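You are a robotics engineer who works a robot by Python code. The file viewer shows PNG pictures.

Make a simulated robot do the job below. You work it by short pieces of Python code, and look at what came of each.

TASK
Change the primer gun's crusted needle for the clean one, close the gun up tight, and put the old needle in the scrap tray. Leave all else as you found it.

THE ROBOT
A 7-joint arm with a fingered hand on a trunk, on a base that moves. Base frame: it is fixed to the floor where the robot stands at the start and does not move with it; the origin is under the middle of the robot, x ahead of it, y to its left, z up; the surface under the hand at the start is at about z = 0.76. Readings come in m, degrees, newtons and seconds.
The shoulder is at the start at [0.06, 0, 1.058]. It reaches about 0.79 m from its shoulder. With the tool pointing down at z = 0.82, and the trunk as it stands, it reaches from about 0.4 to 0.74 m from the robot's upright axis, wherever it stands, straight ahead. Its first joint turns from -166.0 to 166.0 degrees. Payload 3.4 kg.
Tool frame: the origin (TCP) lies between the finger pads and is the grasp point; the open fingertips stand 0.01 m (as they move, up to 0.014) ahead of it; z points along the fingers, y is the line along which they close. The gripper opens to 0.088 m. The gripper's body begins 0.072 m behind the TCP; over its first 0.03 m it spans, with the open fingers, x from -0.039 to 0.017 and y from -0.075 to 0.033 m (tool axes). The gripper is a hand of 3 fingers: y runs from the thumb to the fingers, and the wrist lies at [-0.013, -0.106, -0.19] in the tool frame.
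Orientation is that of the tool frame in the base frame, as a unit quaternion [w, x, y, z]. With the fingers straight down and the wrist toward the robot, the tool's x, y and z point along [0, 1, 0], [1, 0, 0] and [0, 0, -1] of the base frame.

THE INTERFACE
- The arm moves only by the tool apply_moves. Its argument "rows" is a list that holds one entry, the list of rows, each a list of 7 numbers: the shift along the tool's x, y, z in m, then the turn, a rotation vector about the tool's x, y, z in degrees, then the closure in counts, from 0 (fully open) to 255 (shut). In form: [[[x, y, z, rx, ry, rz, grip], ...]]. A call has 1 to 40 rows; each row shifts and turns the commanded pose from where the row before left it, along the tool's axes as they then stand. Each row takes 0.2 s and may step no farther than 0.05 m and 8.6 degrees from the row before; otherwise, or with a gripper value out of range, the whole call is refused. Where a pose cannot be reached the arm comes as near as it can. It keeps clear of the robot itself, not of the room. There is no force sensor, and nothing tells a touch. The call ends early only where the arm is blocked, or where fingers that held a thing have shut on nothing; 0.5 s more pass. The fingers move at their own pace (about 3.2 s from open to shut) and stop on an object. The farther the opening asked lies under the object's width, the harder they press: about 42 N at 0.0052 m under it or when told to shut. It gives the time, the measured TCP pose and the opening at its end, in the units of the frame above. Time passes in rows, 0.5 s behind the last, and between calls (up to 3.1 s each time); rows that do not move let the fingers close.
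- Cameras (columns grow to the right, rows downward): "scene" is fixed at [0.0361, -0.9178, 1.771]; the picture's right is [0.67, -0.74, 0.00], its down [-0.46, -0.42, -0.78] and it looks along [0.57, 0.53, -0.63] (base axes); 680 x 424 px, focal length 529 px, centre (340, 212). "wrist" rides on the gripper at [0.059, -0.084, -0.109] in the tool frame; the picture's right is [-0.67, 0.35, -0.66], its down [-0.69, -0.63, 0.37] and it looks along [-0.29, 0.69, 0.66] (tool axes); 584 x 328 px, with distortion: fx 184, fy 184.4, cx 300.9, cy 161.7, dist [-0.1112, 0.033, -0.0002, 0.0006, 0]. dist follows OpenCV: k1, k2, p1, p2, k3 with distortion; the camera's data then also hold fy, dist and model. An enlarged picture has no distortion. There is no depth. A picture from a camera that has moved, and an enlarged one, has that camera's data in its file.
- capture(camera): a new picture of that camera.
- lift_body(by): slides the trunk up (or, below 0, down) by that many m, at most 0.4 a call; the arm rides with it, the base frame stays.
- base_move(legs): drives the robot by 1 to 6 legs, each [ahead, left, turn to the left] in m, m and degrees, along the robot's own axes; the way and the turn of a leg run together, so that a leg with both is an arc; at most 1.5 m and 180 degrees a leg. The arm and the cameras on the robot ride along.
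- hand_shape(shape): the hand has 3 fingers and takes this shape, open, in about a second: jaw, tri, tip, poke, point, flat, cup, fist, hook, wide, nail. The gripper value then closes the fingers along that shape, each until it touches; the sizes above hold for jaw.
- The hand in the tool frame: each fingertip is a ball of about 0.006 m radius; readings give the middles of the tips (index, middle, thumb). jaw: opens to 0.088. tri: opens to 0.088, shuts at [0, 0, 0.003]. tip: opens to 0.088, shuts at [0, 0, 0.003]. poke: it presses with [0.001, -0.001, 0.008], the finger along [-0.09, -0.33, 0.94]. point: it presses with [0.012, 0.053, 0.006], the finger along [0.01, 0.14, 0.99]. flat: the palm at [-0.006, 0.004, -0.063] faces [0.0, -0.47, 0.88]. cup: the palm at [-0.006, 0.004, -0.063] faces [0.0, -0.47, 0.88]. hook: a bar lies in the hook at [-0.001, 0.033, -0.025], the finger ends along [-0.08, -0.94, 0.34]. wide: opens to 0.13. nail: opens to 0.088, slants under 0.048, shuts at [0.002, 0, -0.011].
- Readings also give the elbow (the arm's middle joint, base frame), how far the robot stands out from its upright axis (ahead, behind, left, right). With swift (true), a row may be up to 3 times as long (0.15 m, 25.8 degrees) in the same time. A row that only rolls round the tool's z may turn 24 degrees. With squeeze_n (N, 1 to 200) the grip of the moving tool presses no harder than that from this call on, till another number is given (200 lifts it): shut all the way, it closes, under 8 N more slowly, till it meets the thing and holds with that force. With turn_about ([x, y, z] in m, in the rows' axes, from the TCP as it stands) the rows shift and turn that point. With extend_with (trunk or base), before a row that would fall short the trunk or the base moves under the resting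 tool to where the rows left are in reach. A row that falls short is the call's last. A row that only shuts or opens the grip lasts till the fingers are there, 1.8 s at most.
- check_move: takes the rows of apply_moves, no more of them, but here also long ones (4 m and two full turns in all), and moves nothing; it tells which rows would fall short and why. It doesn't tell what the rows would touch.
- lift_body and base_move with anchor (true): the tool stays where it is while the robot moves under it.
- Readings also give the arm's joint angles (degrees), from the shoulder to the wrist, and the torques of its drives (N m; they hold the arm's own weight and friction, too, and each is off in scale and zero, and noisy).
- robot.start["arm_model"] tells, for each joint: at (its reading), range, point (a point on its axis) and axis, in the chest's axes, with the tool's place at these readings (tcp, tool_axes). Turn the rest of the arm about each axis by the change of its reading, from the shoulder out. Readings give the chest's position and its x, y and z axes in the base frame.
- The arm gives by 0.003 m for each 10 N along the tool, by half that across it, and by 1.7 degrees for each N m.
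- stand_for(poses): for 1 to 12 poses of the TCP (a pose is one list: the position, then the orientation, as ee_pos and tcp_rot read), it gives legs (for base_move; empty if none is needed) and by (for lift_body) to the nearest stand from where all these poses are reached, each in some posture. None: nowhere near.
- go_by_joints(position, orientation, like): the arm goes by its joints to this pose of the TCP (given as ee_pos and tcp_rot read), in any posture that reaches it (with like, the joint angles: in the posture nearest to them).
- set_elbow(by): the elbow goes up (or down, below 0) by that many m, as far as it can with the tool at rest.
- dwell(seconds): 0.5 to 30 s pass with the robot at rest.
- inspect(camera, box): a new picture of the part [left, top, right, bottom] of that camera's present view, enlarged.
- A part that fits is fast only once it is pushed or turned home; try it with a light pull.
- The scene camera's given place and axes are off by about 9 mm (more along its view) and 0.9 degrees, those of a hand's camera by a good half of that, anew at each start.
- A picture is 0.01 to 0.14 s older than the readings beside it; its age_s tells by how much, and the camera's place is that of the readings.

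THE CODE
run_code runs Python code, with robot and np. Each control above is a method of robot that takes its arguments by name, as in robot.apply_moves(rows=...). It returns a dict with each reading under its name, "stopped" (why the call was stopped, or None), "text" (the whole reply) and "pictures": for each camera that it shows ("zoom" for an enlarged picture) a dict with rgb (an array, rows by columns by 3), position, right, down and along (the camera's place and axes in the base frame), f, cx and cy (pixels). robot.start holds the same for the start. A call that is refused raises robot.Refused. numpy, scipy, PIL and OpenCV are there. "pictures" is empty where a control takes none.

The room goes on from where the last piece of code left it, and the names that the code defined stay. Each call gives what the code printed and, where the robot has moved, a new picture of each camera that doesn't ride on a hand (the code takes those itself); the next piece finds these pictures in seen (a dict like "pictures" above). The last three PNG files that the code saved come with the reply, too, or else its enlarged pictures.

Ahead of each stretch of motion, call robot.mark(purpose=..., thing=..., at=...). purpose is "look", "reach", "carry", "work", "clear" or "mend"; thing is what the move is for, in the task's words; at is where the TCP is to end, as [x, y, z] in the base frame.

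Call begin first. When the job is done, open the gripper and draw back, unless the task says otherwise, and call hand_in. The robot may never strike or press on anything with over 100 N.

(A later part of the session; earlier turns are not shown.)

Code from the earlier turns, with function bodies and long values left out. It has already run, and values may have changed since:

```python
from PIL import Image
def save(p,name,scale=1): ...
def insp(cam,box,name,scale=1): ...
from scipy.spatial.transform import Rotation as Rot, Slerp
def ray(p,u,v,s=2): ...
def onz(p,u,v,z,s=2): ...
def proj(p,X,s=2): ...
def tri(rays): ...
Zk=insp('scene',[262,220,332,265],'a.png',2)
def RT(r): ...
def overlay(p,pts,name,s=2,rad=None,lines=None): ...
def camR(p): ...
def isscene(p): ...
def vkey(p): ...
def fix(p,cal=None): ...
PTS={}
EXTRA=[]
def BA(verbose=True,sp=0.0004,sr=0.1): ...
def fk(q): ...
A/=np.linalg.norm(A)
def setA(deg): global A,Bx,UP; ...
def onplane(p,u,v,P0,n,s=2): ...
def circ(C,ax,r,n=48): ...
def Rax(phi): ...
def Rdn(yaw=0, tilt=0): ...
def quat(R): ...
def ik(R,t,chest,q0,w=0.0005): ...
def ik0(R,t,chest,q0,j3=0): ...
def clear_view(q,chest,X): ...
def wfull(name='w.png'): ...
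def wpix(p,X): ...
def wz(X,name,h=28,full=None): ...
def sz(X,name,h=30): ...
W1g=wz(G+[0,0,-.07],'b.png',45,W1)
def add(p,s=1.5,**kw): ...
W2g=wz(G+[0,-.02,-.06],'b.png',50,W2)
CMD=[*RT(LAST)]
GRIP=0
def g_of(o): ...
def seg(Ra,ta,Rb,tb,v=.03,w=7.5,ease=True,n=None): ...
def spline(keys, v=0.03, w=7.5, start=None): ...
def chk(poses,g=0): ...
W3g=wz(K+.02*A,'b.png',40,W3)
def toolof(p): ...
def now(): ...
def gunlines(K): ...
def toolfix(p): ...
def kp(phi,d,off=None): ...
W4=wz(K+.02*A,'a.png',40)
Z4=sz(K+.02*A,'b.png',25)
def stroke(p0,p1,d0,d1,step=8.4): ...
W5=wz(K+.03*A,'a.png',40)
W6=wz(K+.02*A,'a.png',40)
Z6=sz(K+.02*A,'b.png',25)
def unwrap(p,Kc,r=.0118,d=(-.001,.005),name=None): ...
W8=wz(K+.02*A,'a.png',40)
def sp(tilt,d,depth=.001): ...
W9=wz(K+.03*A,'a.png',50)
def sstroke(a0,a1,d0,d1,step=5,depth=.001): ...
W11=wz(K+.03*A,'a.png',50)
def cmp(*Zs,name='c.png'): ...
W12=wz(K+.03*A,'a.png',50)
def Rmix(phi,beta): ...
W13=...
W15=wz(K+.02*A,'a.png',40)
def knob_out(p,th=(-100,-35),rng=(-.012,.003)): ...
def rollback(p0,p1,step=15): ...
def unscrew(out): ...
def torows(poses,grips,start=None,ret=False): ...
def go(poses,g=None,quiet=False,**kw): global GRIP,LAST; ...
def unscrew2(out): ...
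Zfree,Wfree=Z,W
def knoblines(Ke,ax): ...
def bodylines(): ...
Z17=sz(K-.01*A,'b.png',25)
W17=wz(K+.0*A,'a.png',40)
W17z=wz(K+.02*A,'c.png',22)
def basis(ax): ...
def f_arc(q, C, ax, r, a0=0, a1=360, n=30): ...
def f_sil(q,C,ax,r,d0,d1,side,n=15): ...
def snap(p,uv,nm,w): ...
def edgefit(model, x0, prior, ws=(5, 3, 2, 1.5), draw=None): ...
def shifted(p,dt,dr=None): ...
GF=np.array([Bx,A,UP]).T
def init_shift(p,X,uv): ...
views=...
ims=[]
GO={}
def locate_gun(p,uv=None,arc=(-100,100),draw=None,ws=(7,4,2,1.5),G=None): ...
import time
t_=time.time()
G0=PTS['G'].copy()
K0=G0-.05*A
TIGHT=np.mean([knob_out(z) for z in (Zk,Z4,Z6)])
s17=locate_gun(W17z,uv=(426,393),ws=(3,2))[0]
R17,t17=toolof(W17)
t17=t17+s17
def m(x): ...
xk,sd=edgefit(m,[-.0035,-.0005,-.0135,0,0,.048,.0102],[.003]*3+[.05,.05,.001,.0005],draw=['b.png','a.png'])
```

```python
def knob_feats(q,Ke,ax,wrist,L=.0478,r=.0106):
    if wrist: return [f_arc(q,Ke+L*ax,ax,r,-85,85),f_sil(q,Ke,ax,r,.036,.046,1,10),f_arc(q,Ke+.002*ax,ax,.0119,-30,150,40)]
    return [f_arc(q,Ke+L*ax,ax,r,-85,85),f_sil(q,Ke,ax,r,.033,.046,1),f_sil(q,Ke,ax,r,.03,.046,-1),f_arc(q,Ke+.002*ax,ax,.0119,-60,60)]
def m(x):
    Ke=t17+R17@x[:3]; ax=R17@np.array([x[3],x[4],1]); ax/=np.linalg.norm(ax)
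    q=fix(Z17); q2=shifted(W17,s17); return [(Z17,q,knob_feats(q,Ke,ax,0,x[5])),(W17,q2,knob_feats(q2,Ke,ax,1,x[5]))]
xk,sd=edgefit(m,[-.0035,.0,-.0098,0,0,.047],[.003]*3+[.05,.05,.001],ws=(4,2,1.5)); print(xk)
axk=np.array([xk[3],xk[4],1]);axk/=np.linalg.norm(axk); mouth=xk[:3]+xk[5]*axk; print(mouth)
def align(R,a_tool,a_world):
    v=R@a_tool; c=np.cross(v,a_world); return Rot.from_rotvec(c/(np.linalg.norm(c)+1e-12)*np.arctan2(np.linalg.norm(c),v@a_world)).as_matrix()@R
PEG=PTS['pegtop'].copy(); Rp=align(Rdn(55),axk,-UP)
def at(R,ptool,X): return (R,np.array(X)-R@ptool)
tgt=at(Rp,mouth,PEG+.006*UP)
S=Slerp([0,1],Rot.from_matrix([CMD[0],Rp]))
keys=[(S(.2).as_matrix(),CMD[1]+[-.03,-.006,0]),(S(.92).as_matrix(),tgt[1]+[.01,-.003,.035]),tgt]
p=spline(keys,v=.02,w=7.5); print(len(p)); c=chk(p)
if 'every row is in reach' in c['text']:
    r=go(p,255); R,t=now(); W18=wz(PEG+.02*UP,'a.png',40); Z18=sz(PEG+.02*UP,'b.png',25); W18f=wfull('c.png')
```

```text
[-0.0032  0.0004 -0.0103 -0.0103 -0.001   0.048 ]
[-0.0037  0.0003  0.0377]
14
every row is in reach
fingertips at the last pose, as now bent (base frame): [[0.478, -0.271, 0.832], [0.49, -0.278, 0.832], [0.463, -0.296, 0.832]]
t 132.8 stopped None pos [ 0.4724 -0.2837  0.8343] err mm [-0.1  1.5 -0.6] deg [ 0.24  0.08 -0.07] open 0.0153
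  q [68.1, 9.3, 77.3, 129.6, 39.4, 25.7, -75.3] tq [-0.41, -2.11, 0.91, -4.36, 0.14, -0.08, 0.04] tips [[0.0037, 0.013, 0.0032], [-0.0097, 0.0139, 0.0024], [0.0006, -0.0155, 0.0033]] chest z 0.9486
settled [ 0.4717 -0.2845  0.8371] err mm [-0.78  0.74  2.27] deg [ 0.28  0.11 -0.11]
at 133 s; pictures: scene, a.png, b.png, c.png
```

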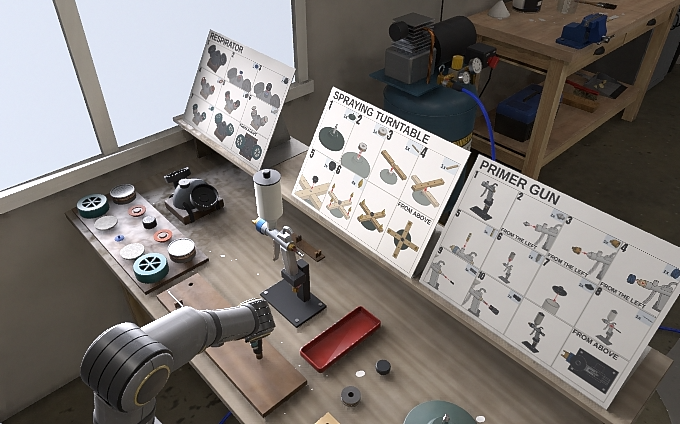

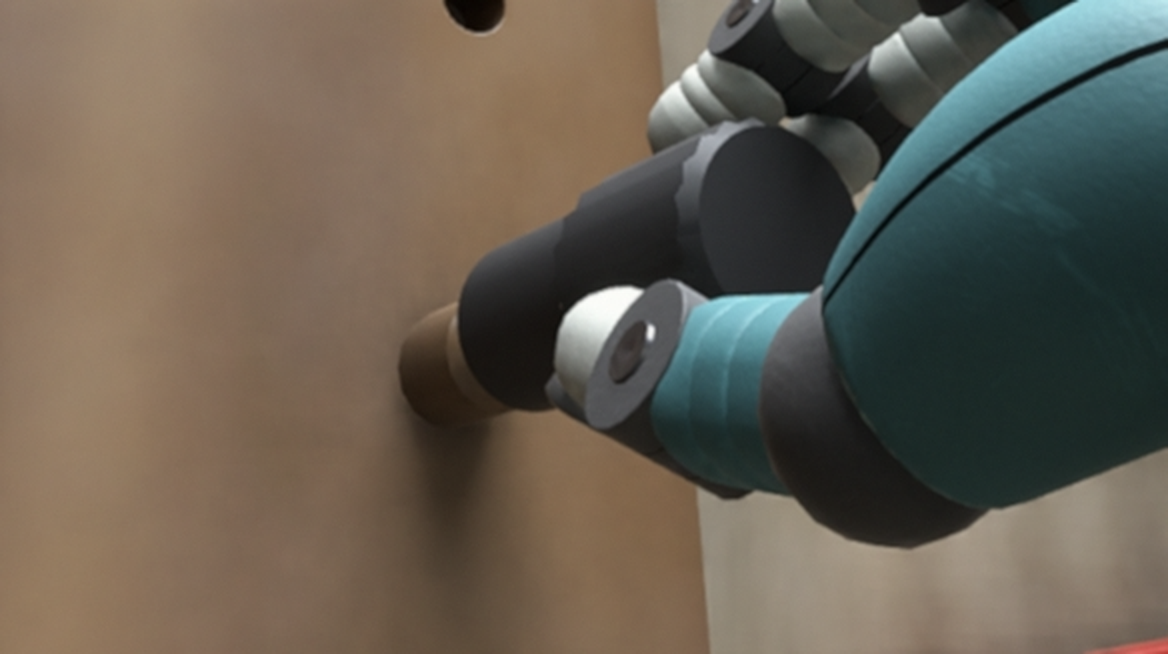

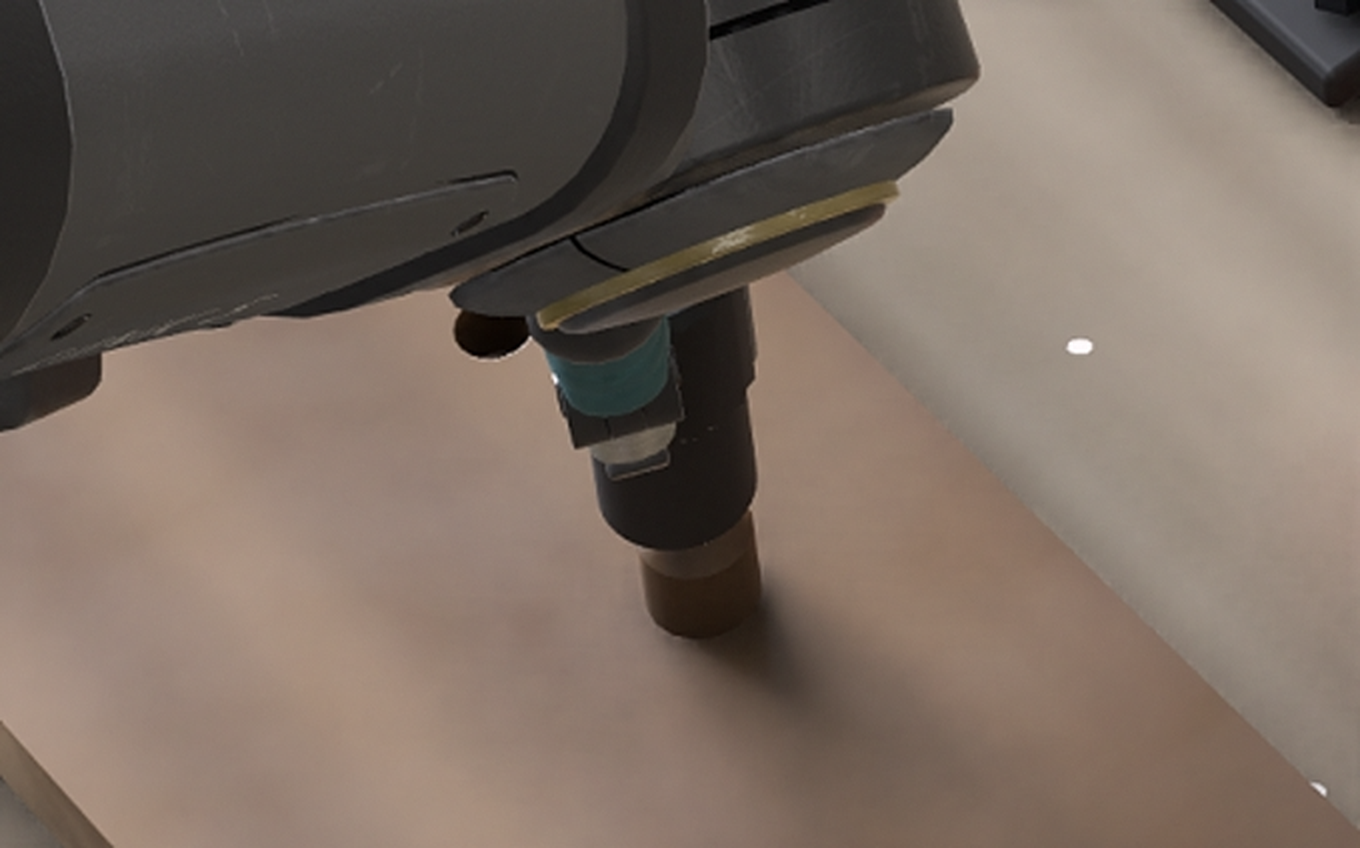

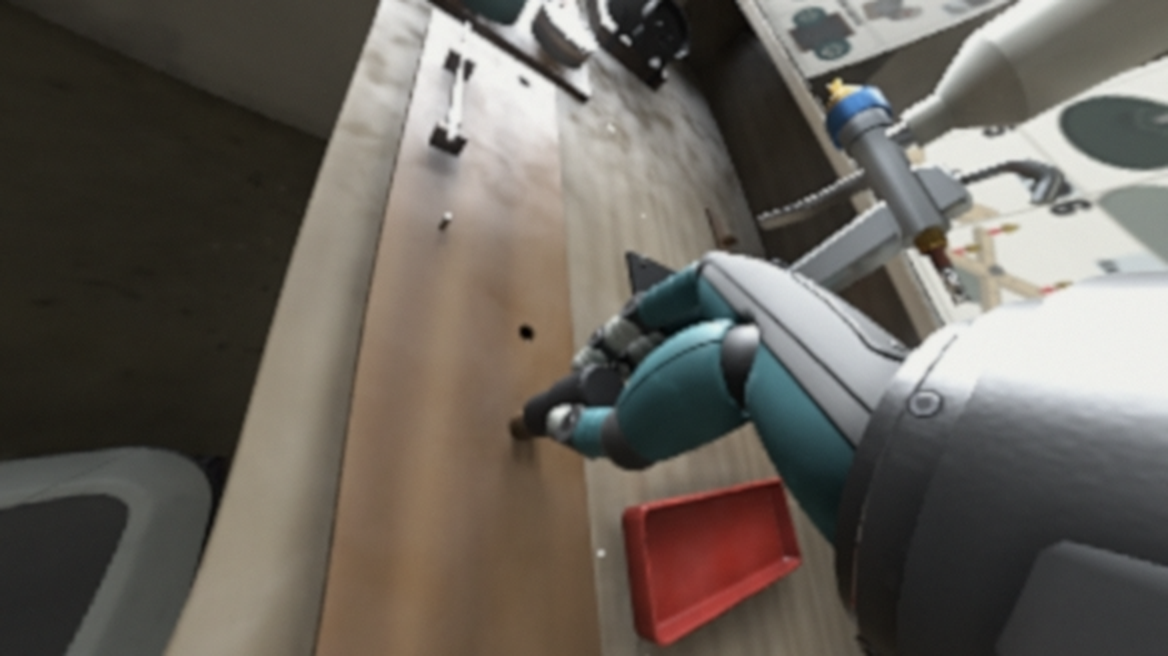

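```python
R18,t18=toolof(W18); BOARD=.7752
def m(x):
    t=t18+x[:3]; Ke=t+R18@xk[:3]; ax=R18@axk; Pb=np.array([PEG[0]+x[3],PEG[1]+x[4],BOARD])
    q=fix(Z18); q2=shifted(W18,x[:3])
    return [(Z18,q,[f_arc(q,Ke+.048*ax,ax,.0106,-85,85),f_sil(q,Ke,ax,.0106,.036,.046,1),f_sil(q,Ke,ax,.0106,.036,.046,-1),f_arc(q,Pb,UP,x[5],-85,85),f_sil(q,Pb,UP,x[5],.001,.01,1),f_sil(q,Pb,UP,x[5],.001,.01,-1)]),
            (W18,q2,[f_arc(q2,Ke+.048*ax,ax,.0106,-85,85),f_arc(q2,Pb,UP,x[5],-85,85),f_sil(q2,Pb,UP,x[5],.001,.005,1,5),f_sil(q2,Pb,UP,x[5],.001,.01,-1)])]
x,sd=edgefit(m,[0,0,-.001,0,0,.0078],[.001]*3+[.0005]*3,draw=['b.png','a.png']); print(x*1e3,sd*1e3)
PEG[:2]+=x[3:5]; M=t18+x[:3]+R18@mouth; print('mouth-peg',(M-PEG)*1e3,'true-cmd',(t18+x[:3]-CMD[1])*1e3); s18=x[:3]
W18n=wz([.435,-.14,.785],'c.png',38)
```

```text
[-0.2352 -0.0016 -0.5107  0.1009  0.1421  7.6563] [0.0599 0.0656 0.1207 0.0304 0.0419 0.0203]
mouth-peg [-1.2273  0.7779  7.7196] true-cmd [-1.0174  0.7363  1.7608]
at 133 s; pictures: b.png, a.png, c.png
```

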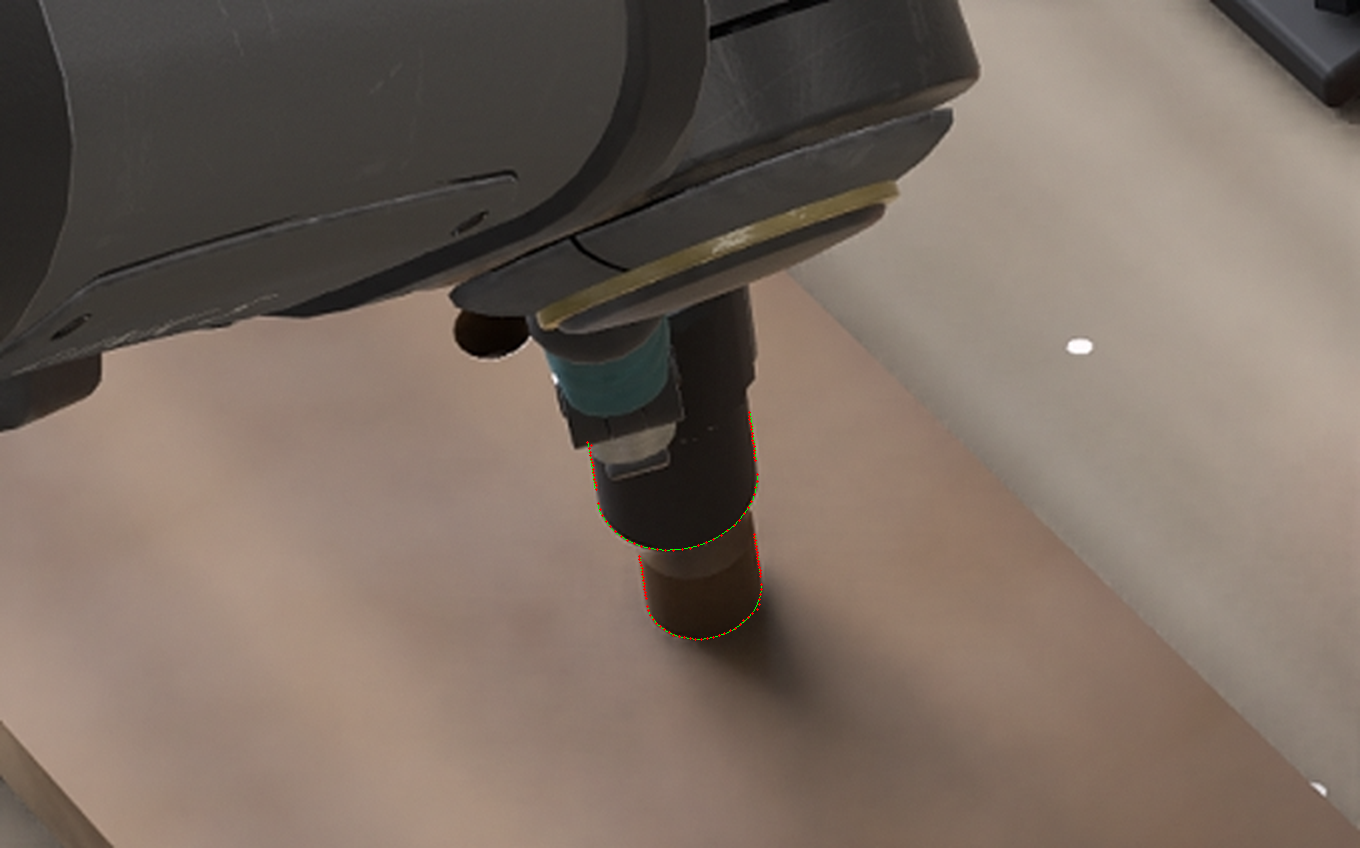

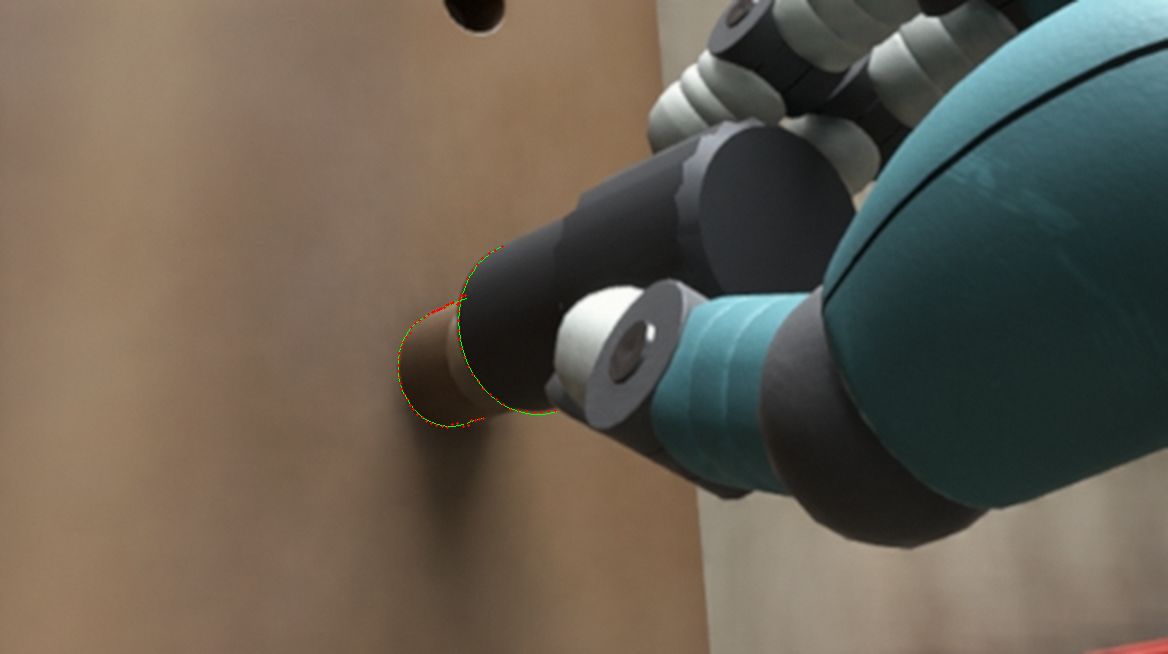

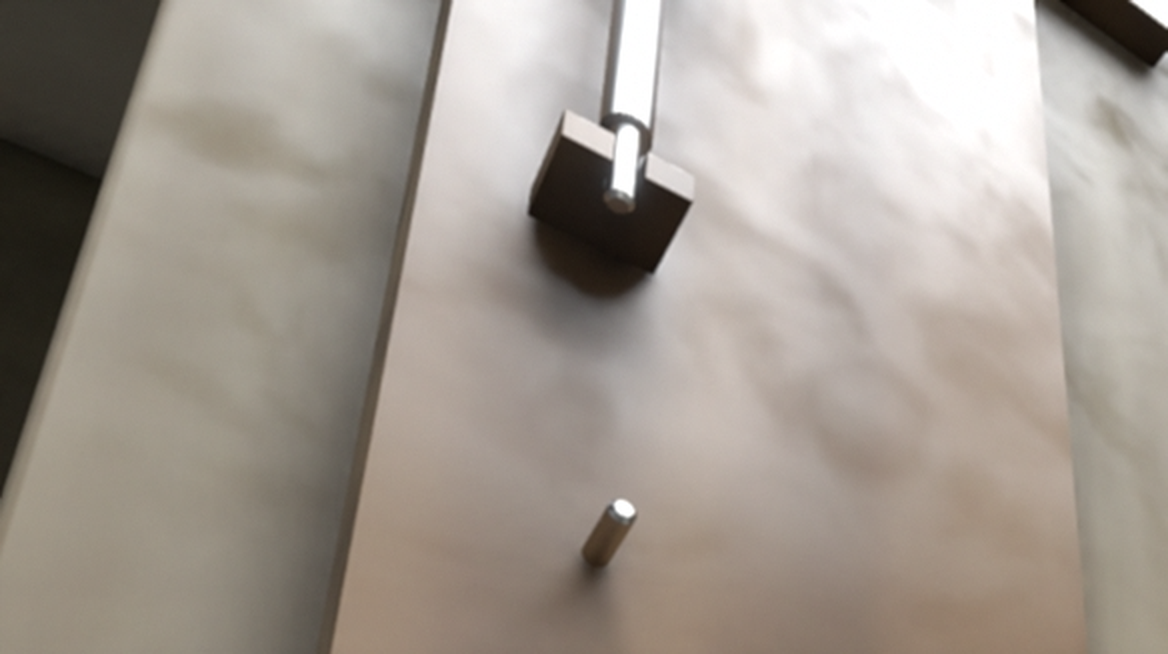

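```python
R,t=CMD; t1=t+[.0012,-.0008,0]
r=go([(R,t1-d*UP) for d in (.002,.006,.011,.016,.020,.023)],255); now()
W19=wz(PEG+.01*UP,'a.png',40); Z19=sz(PEG+.02*UP,'b.png',25)
print(proj(shifted(W18n,s18),PTS['pintop']),proj(shifted(W18n,s18),PTS['ntail']))
```

```text
t 134.3 stopped None pos [ 0.4729 -0.2826  0.8129] err mm [-0.8  3.5  1.1] deg [ 0.31 -0.07 -0.07] open 0.0149
  q [60.2, 15.4, 70.0, 130.6, 34.3, 19.9, -73.9] tq [-0.49, -2.9, 1.13, -3.68, -0.03, -0.2, -0.05] tips [[0.0054, 0.0132, 0.0025], [-0.0103, 0.0154, 0.0035], [-0.0008, -0.0149, 0.0017]] chest z 0.9468
settled [ 0.4721 -0.2848  0.8144] err mm [-1.63  1.3   2.58] deg [ 0.27  0.11 -0.02]
[624.967 512.952] [622.7108 203.0277]
at 134 s; pictures: scene, a.png, b.png
```

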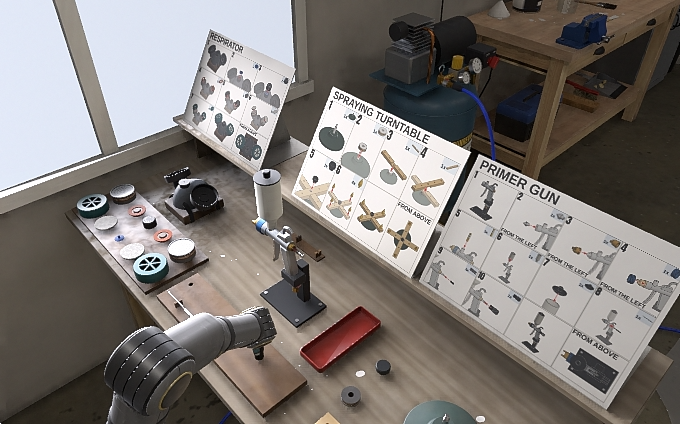

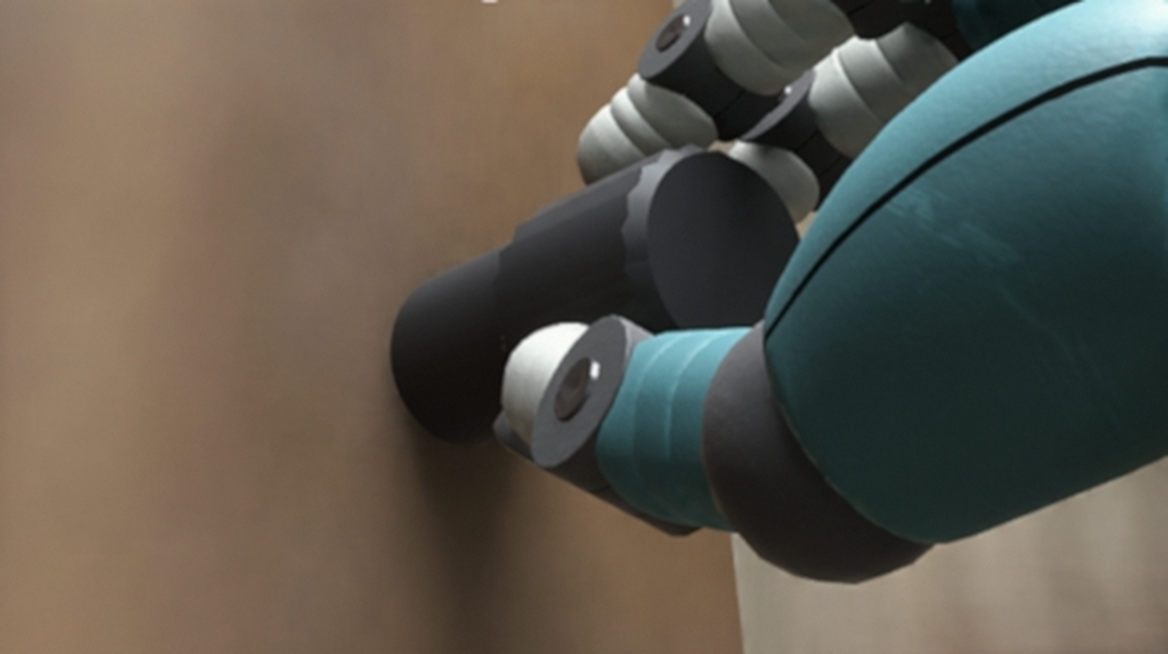

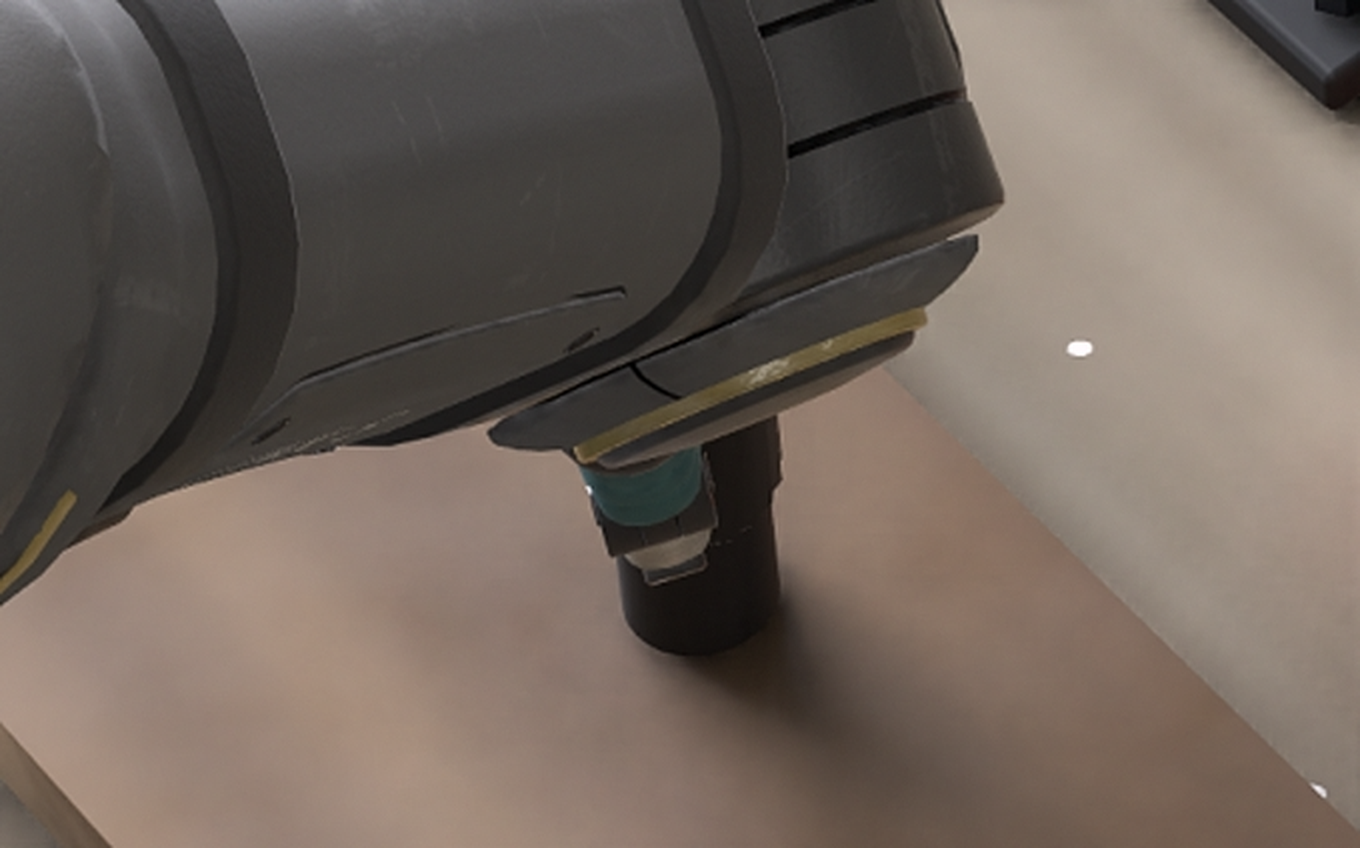

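```python
KNOBPOSE=(CMD[0].copy(),CMD[1].copy())
OFFS=np.array([-.002,.0008,0]); PHS=-22
robot.mark(purpose='clear',thing="primer gun's rear knob",at=[float(a) for a in CMD[1]+.035*UP])
R,t=CMD
r=go([(R,t),(R,t+.008*UP),(R,t+.022*UP),(R,t+.036*UP)],g_of(.036),quiet=True)
robot.mark(purpose='reach',thing="needle spring",at=[float(a) for a in kp(PHS,.0085,OFFS)[1]])
tg=kp(PHS,-.006,OFFS); S=Slerp([0,1],Rot.from_matrix([CMD[0],tg[0]]))
keys=[(S(.12).as_matrix(),CMD[1]+[.005,-.003,.025]),(S(.97).as_matrix(),tg[1]-.028*A-.004*Bx),(tg[0],tg[1]-.014*A),tg]
p=spline(keys,v=.02,w=7.5); print(len(p)); c=chk(p)
if 'every row is in reach' in c['text']:
    r=go(p,g_of(.022)); R,t=now(); W20=wz(K0+.02*A,'a.png',25); Z20=sz(K0+.01*A,'b.png',22); Z20k=sz(PEG,'c.png',25)
    s20=locate_gun(W20)[0]; print(s20,GF.T@(t+s20-CMD[1])*1e3)
```

```text
15
every row is in reach
fingertips at the last pose, as now bent (base frame): [[0.661, -0.279, 0.975], [0.666, -0.28, 0.961], [0.617, -0.276, 0.952]]
t 140.1 stopped None pos [ 0.6402 -0.2823  0.9612] err mm [ 0.4 -0.3 -0.5] deg [0.1  0.43 0.04] open 0.0217
  q [59.1, 71.7, 70.3, 101.4, 82.7, 37.5, -85.9] tq [-0.19, -9.1, 6.15, -1.29, 0.18, 0.61, -0.05] tips [[0.0053, 0.0173, 0.0028], [-0.0091, 0.0169, 0.0029], [0.0004, -0.0176, 0.0031]] chest z 0.9473
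settled [ 0.64   -0.2832  0.961 ] err mm [ 0.17 -1.23 -0.63] deg [0.29 0.53 0.09]
[ 0.      0.0002 -0.0002] [ 0.2716 -1.0459 -0.7975]
at 140 s; pictures: scene, a.png, b.png, c.png
```

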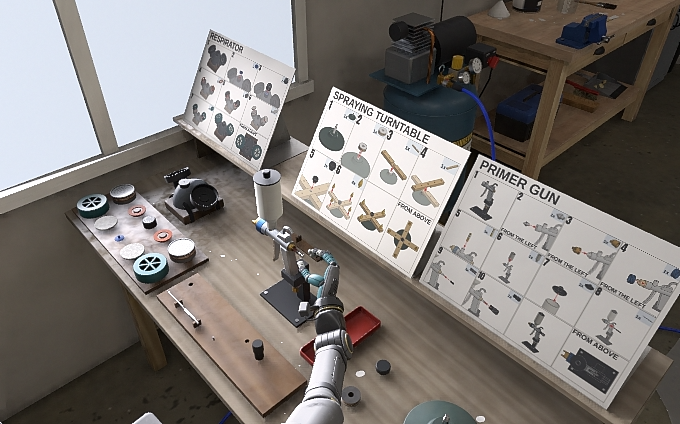

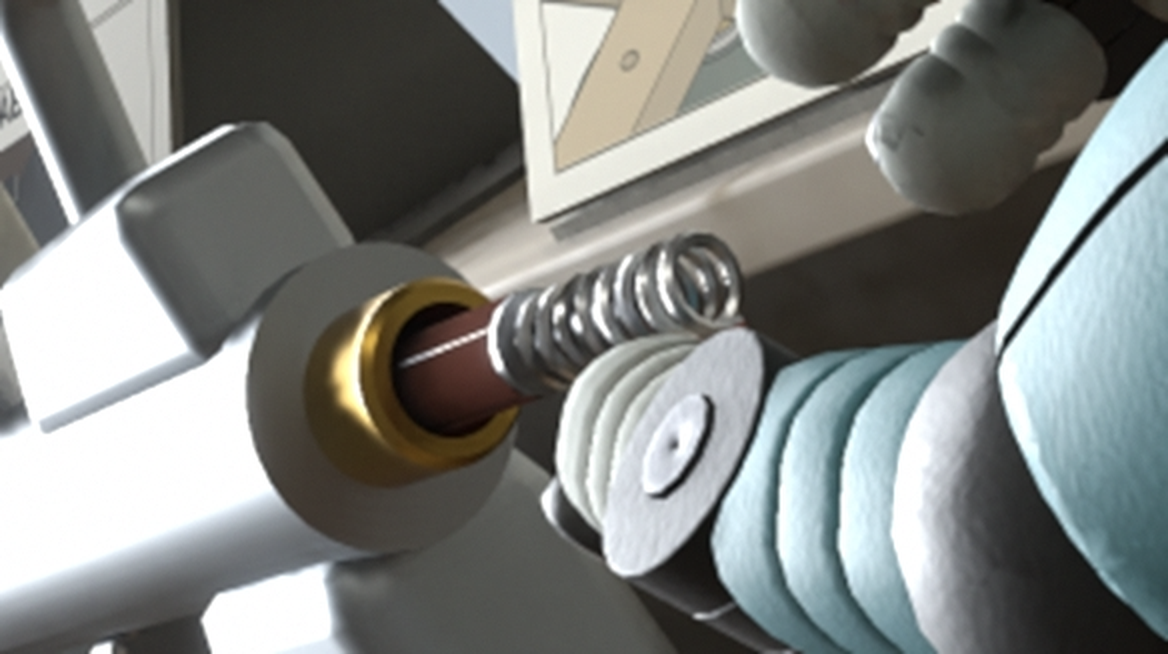

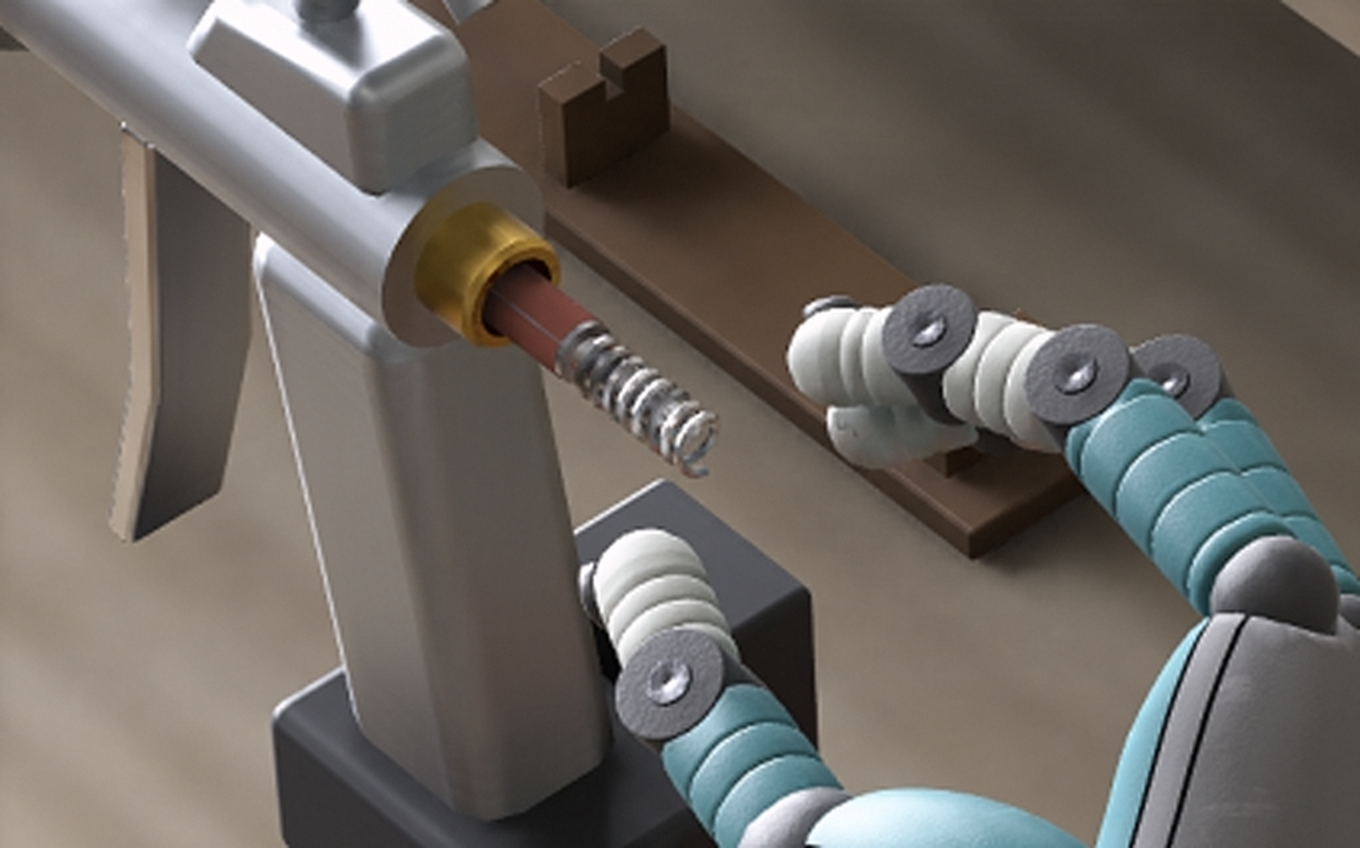

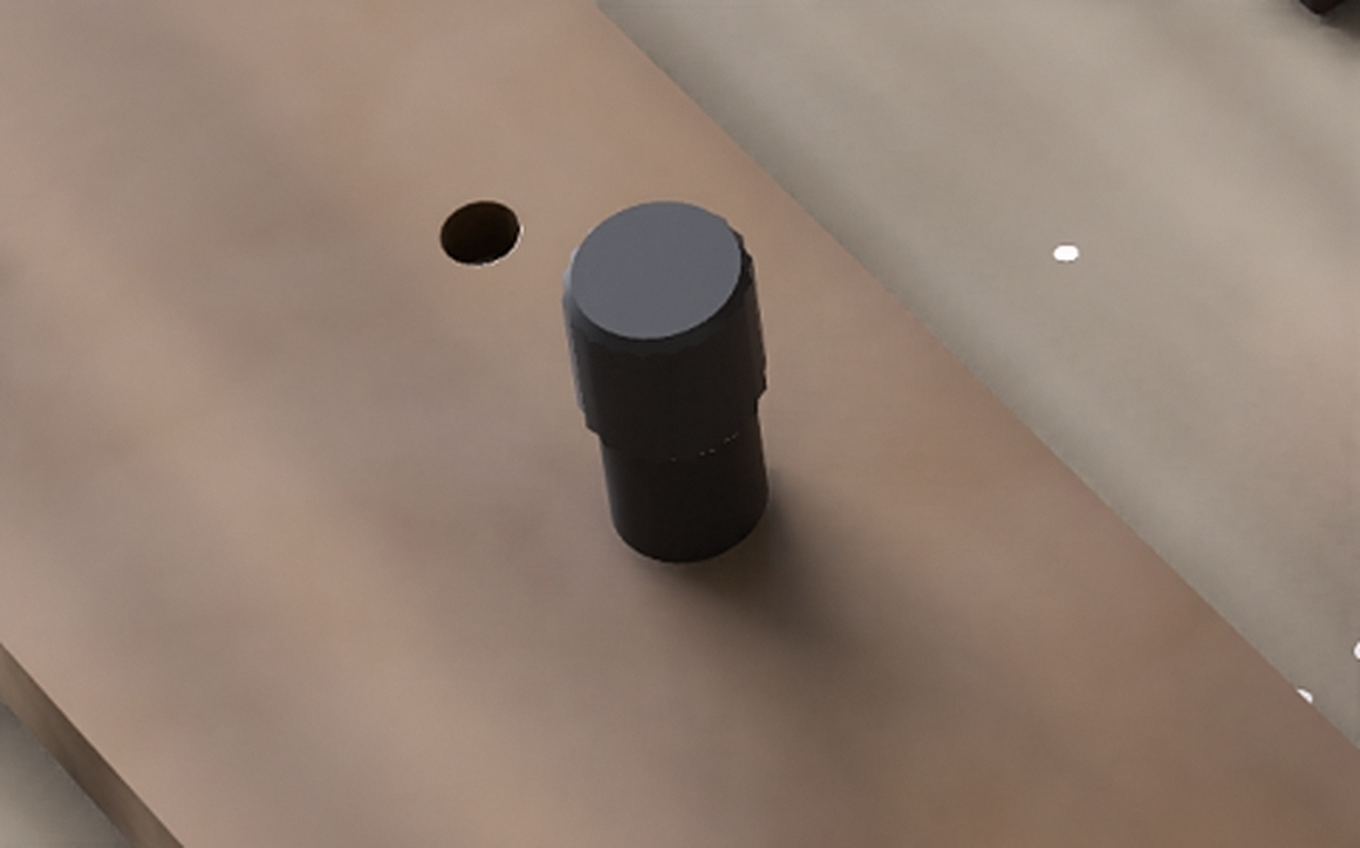

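```python
q20=shifted(W20,s20); z20=fix(Z20)
X,e=tri([ray(q20,706,280),ray(z20,693,447)]); print(GF.T@(X-K0),e)
X,e=tri([ray(q20,530,345),ray(z20,580,350)]); print(GF.T@(X-K0),e)
L=[circ(K0+d*A,A,.004) for d in (.006,.027)]
overlay(q20,[],'c.png',lines=L)
CMD[1]=CMD[1]+GF@np.array([.0002,-.0008,-.0007])
robot.mark(purpose='reach',thing="needle spring",at=[float(a) for a in kp(PHS,.009,OFFS)[1]])
p=[kp(PHS,d,OFFS) for d in (-.001,.005,.009)]
r=go(p+[p[-1]]*3,[GRIP]*4+[255]*2,squeeze_n=5)
R,t=now(); W21=wz(K0+.02*A,'a.png',25); Z21=sz(K0+.01*A,'b.png',22)
s21=locate_gun(W21)[0]; print(GF.T@(t+s21-CMD[1])*1e3, R.T@(K0+.006*A-t-s21))
```

```text
[-0.0008  0.0061 -0.0004] [0.0004262439303149347, 0.0004262439303147198]
[-0.0003  0.0283 -0.0003] [0.00013543459031884947, 0.00013543459031869728]
t 142.8 stopped None pos [ 0.6424 -0.2658  0.9621] err mm [1.3 1.2 0.4] deg [0.1  0.43 0.04] open 0.0005
  q [57.5, 72.7, 71.3, 101.6, 85.1, 35.7, -89.1] tq [-0.04, -9.64, 6.07, -2.13, 0.16, 0.7, 0.01] tips [[0.0051, 0.0046, 0.0026], [-0.0087, 0.0056, 0.003], [0.0008, -0.0065, 0.0022]] chest z 0.9473
settled [ 0.6401 -0.2666  0.9618] err mm [-1.02  0.45  0.15] deg [0.18 0.44 0.12]
[-0.1107 -0.083   0.0965] [-0.0021  0.0009 -0.0029]
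at 143 s; pictures: scene, c.png, a.png, b.png
```

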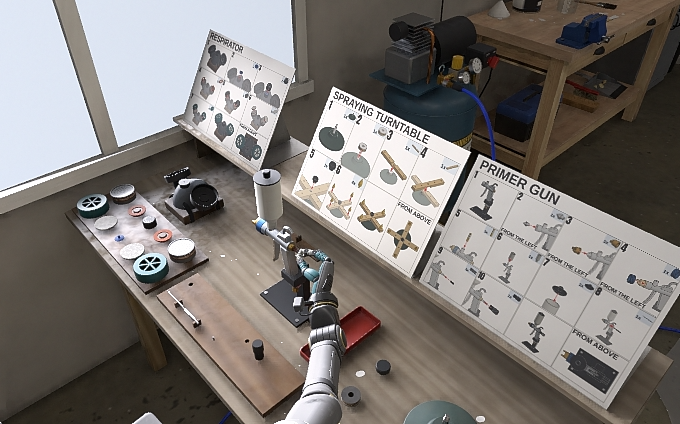

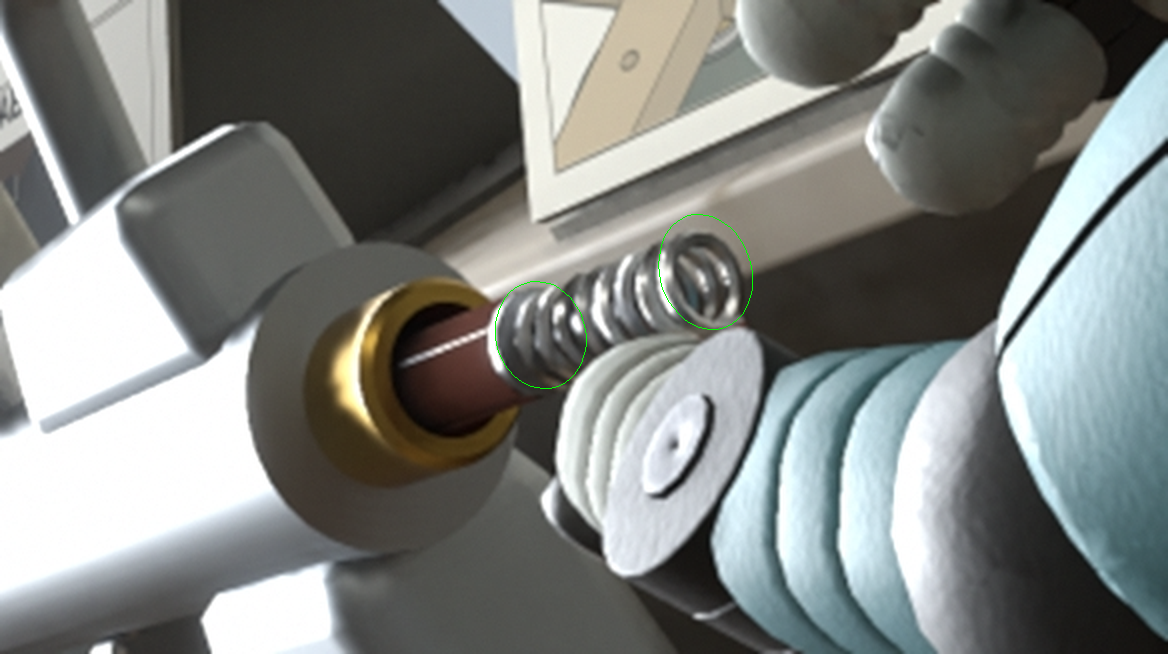

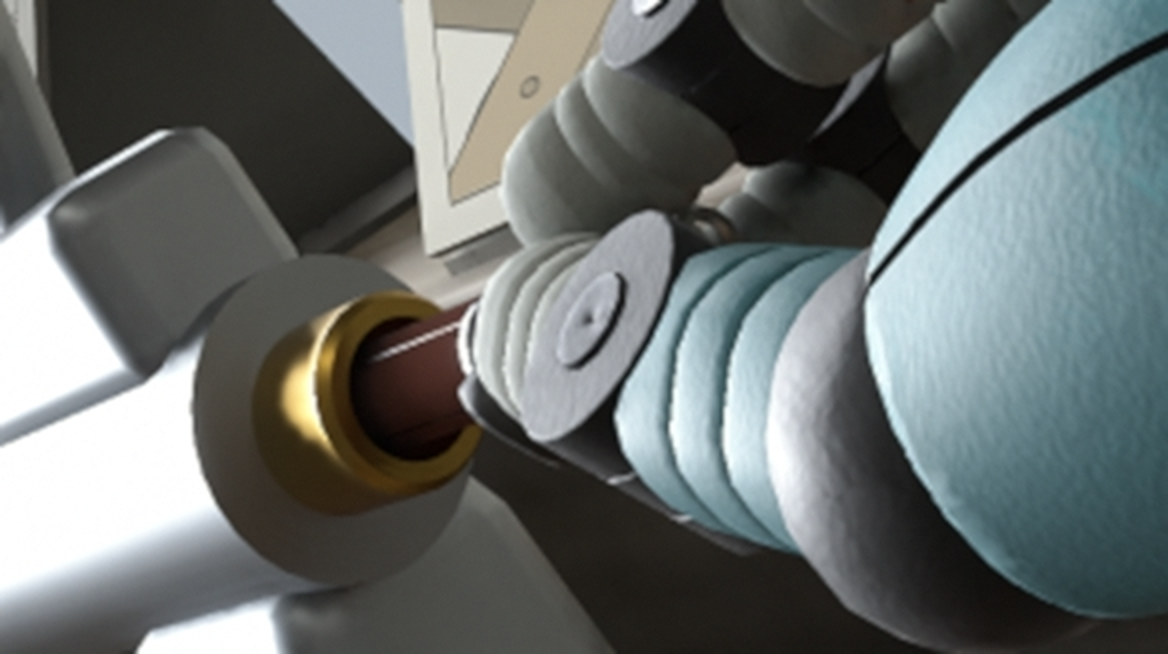

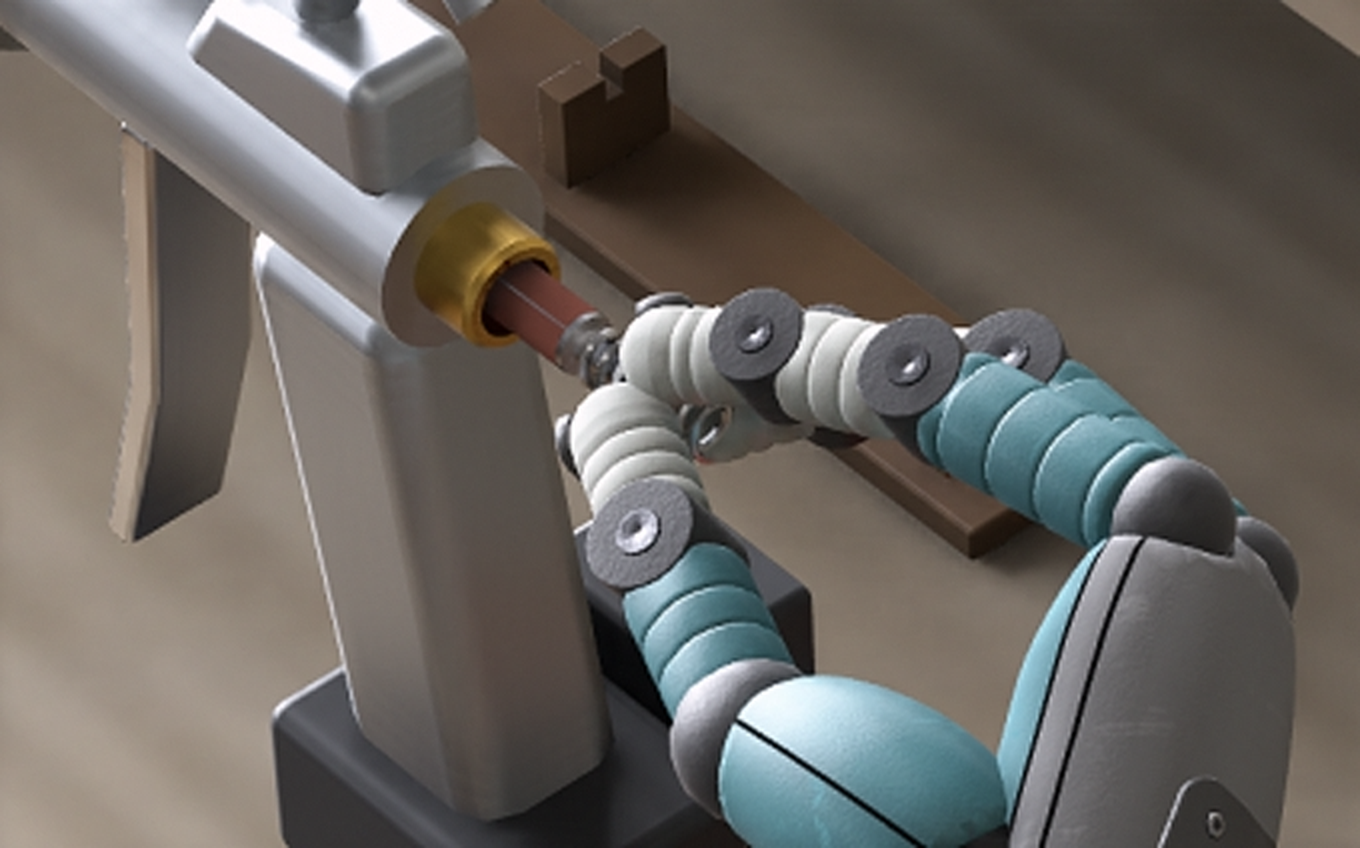

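```python
robot.mark(purpose='carry',thing="needle spring",at=[.435,-.173,.795])
r=go([kp(PHS,d,OFFS) for d in (.008,.005,.002,-.001)],255)
R,t=now(); W22=wz(K0+.02*A,'a.png',25); Z22=sz(K0+.01*A,'b.png',22)
s22=locate_gun(W22)[0]; print(GF.T@(t+s22-CMD[1])*1e3, R.T@(K0+.006*A-t-s22))
```

```text
t 144.0 stopped None pos [ 0.6403 -0.2762  0.9615] err mm [ 0.   0.8 -0.2] deg [0.1  0.43 0.04] open 0.0
  q [58.5, 72.0, 70.7, 101.6, 83.7, 36.8, -87.2] tq [0.32, -10.15, 5.81, -1.77, 0.05, 0.76, 0.03] tips [[0.0051, 0.0046, 0.0026], [-0.0087, 0.0056, 0.003], [0.0019, -0.0061, 0.0032]] chest z 0.9473
settled [ 0.6391 -0.2772  0.9616] err mm [-1.2  -0.2  -0.09] deg [0.17 0.46 0.12]
[-0.4225 -0.4489  0.0043] [-0.0022  0.0012  0.0074]
at 144 s; pictures: scene, a.png, b.png
```

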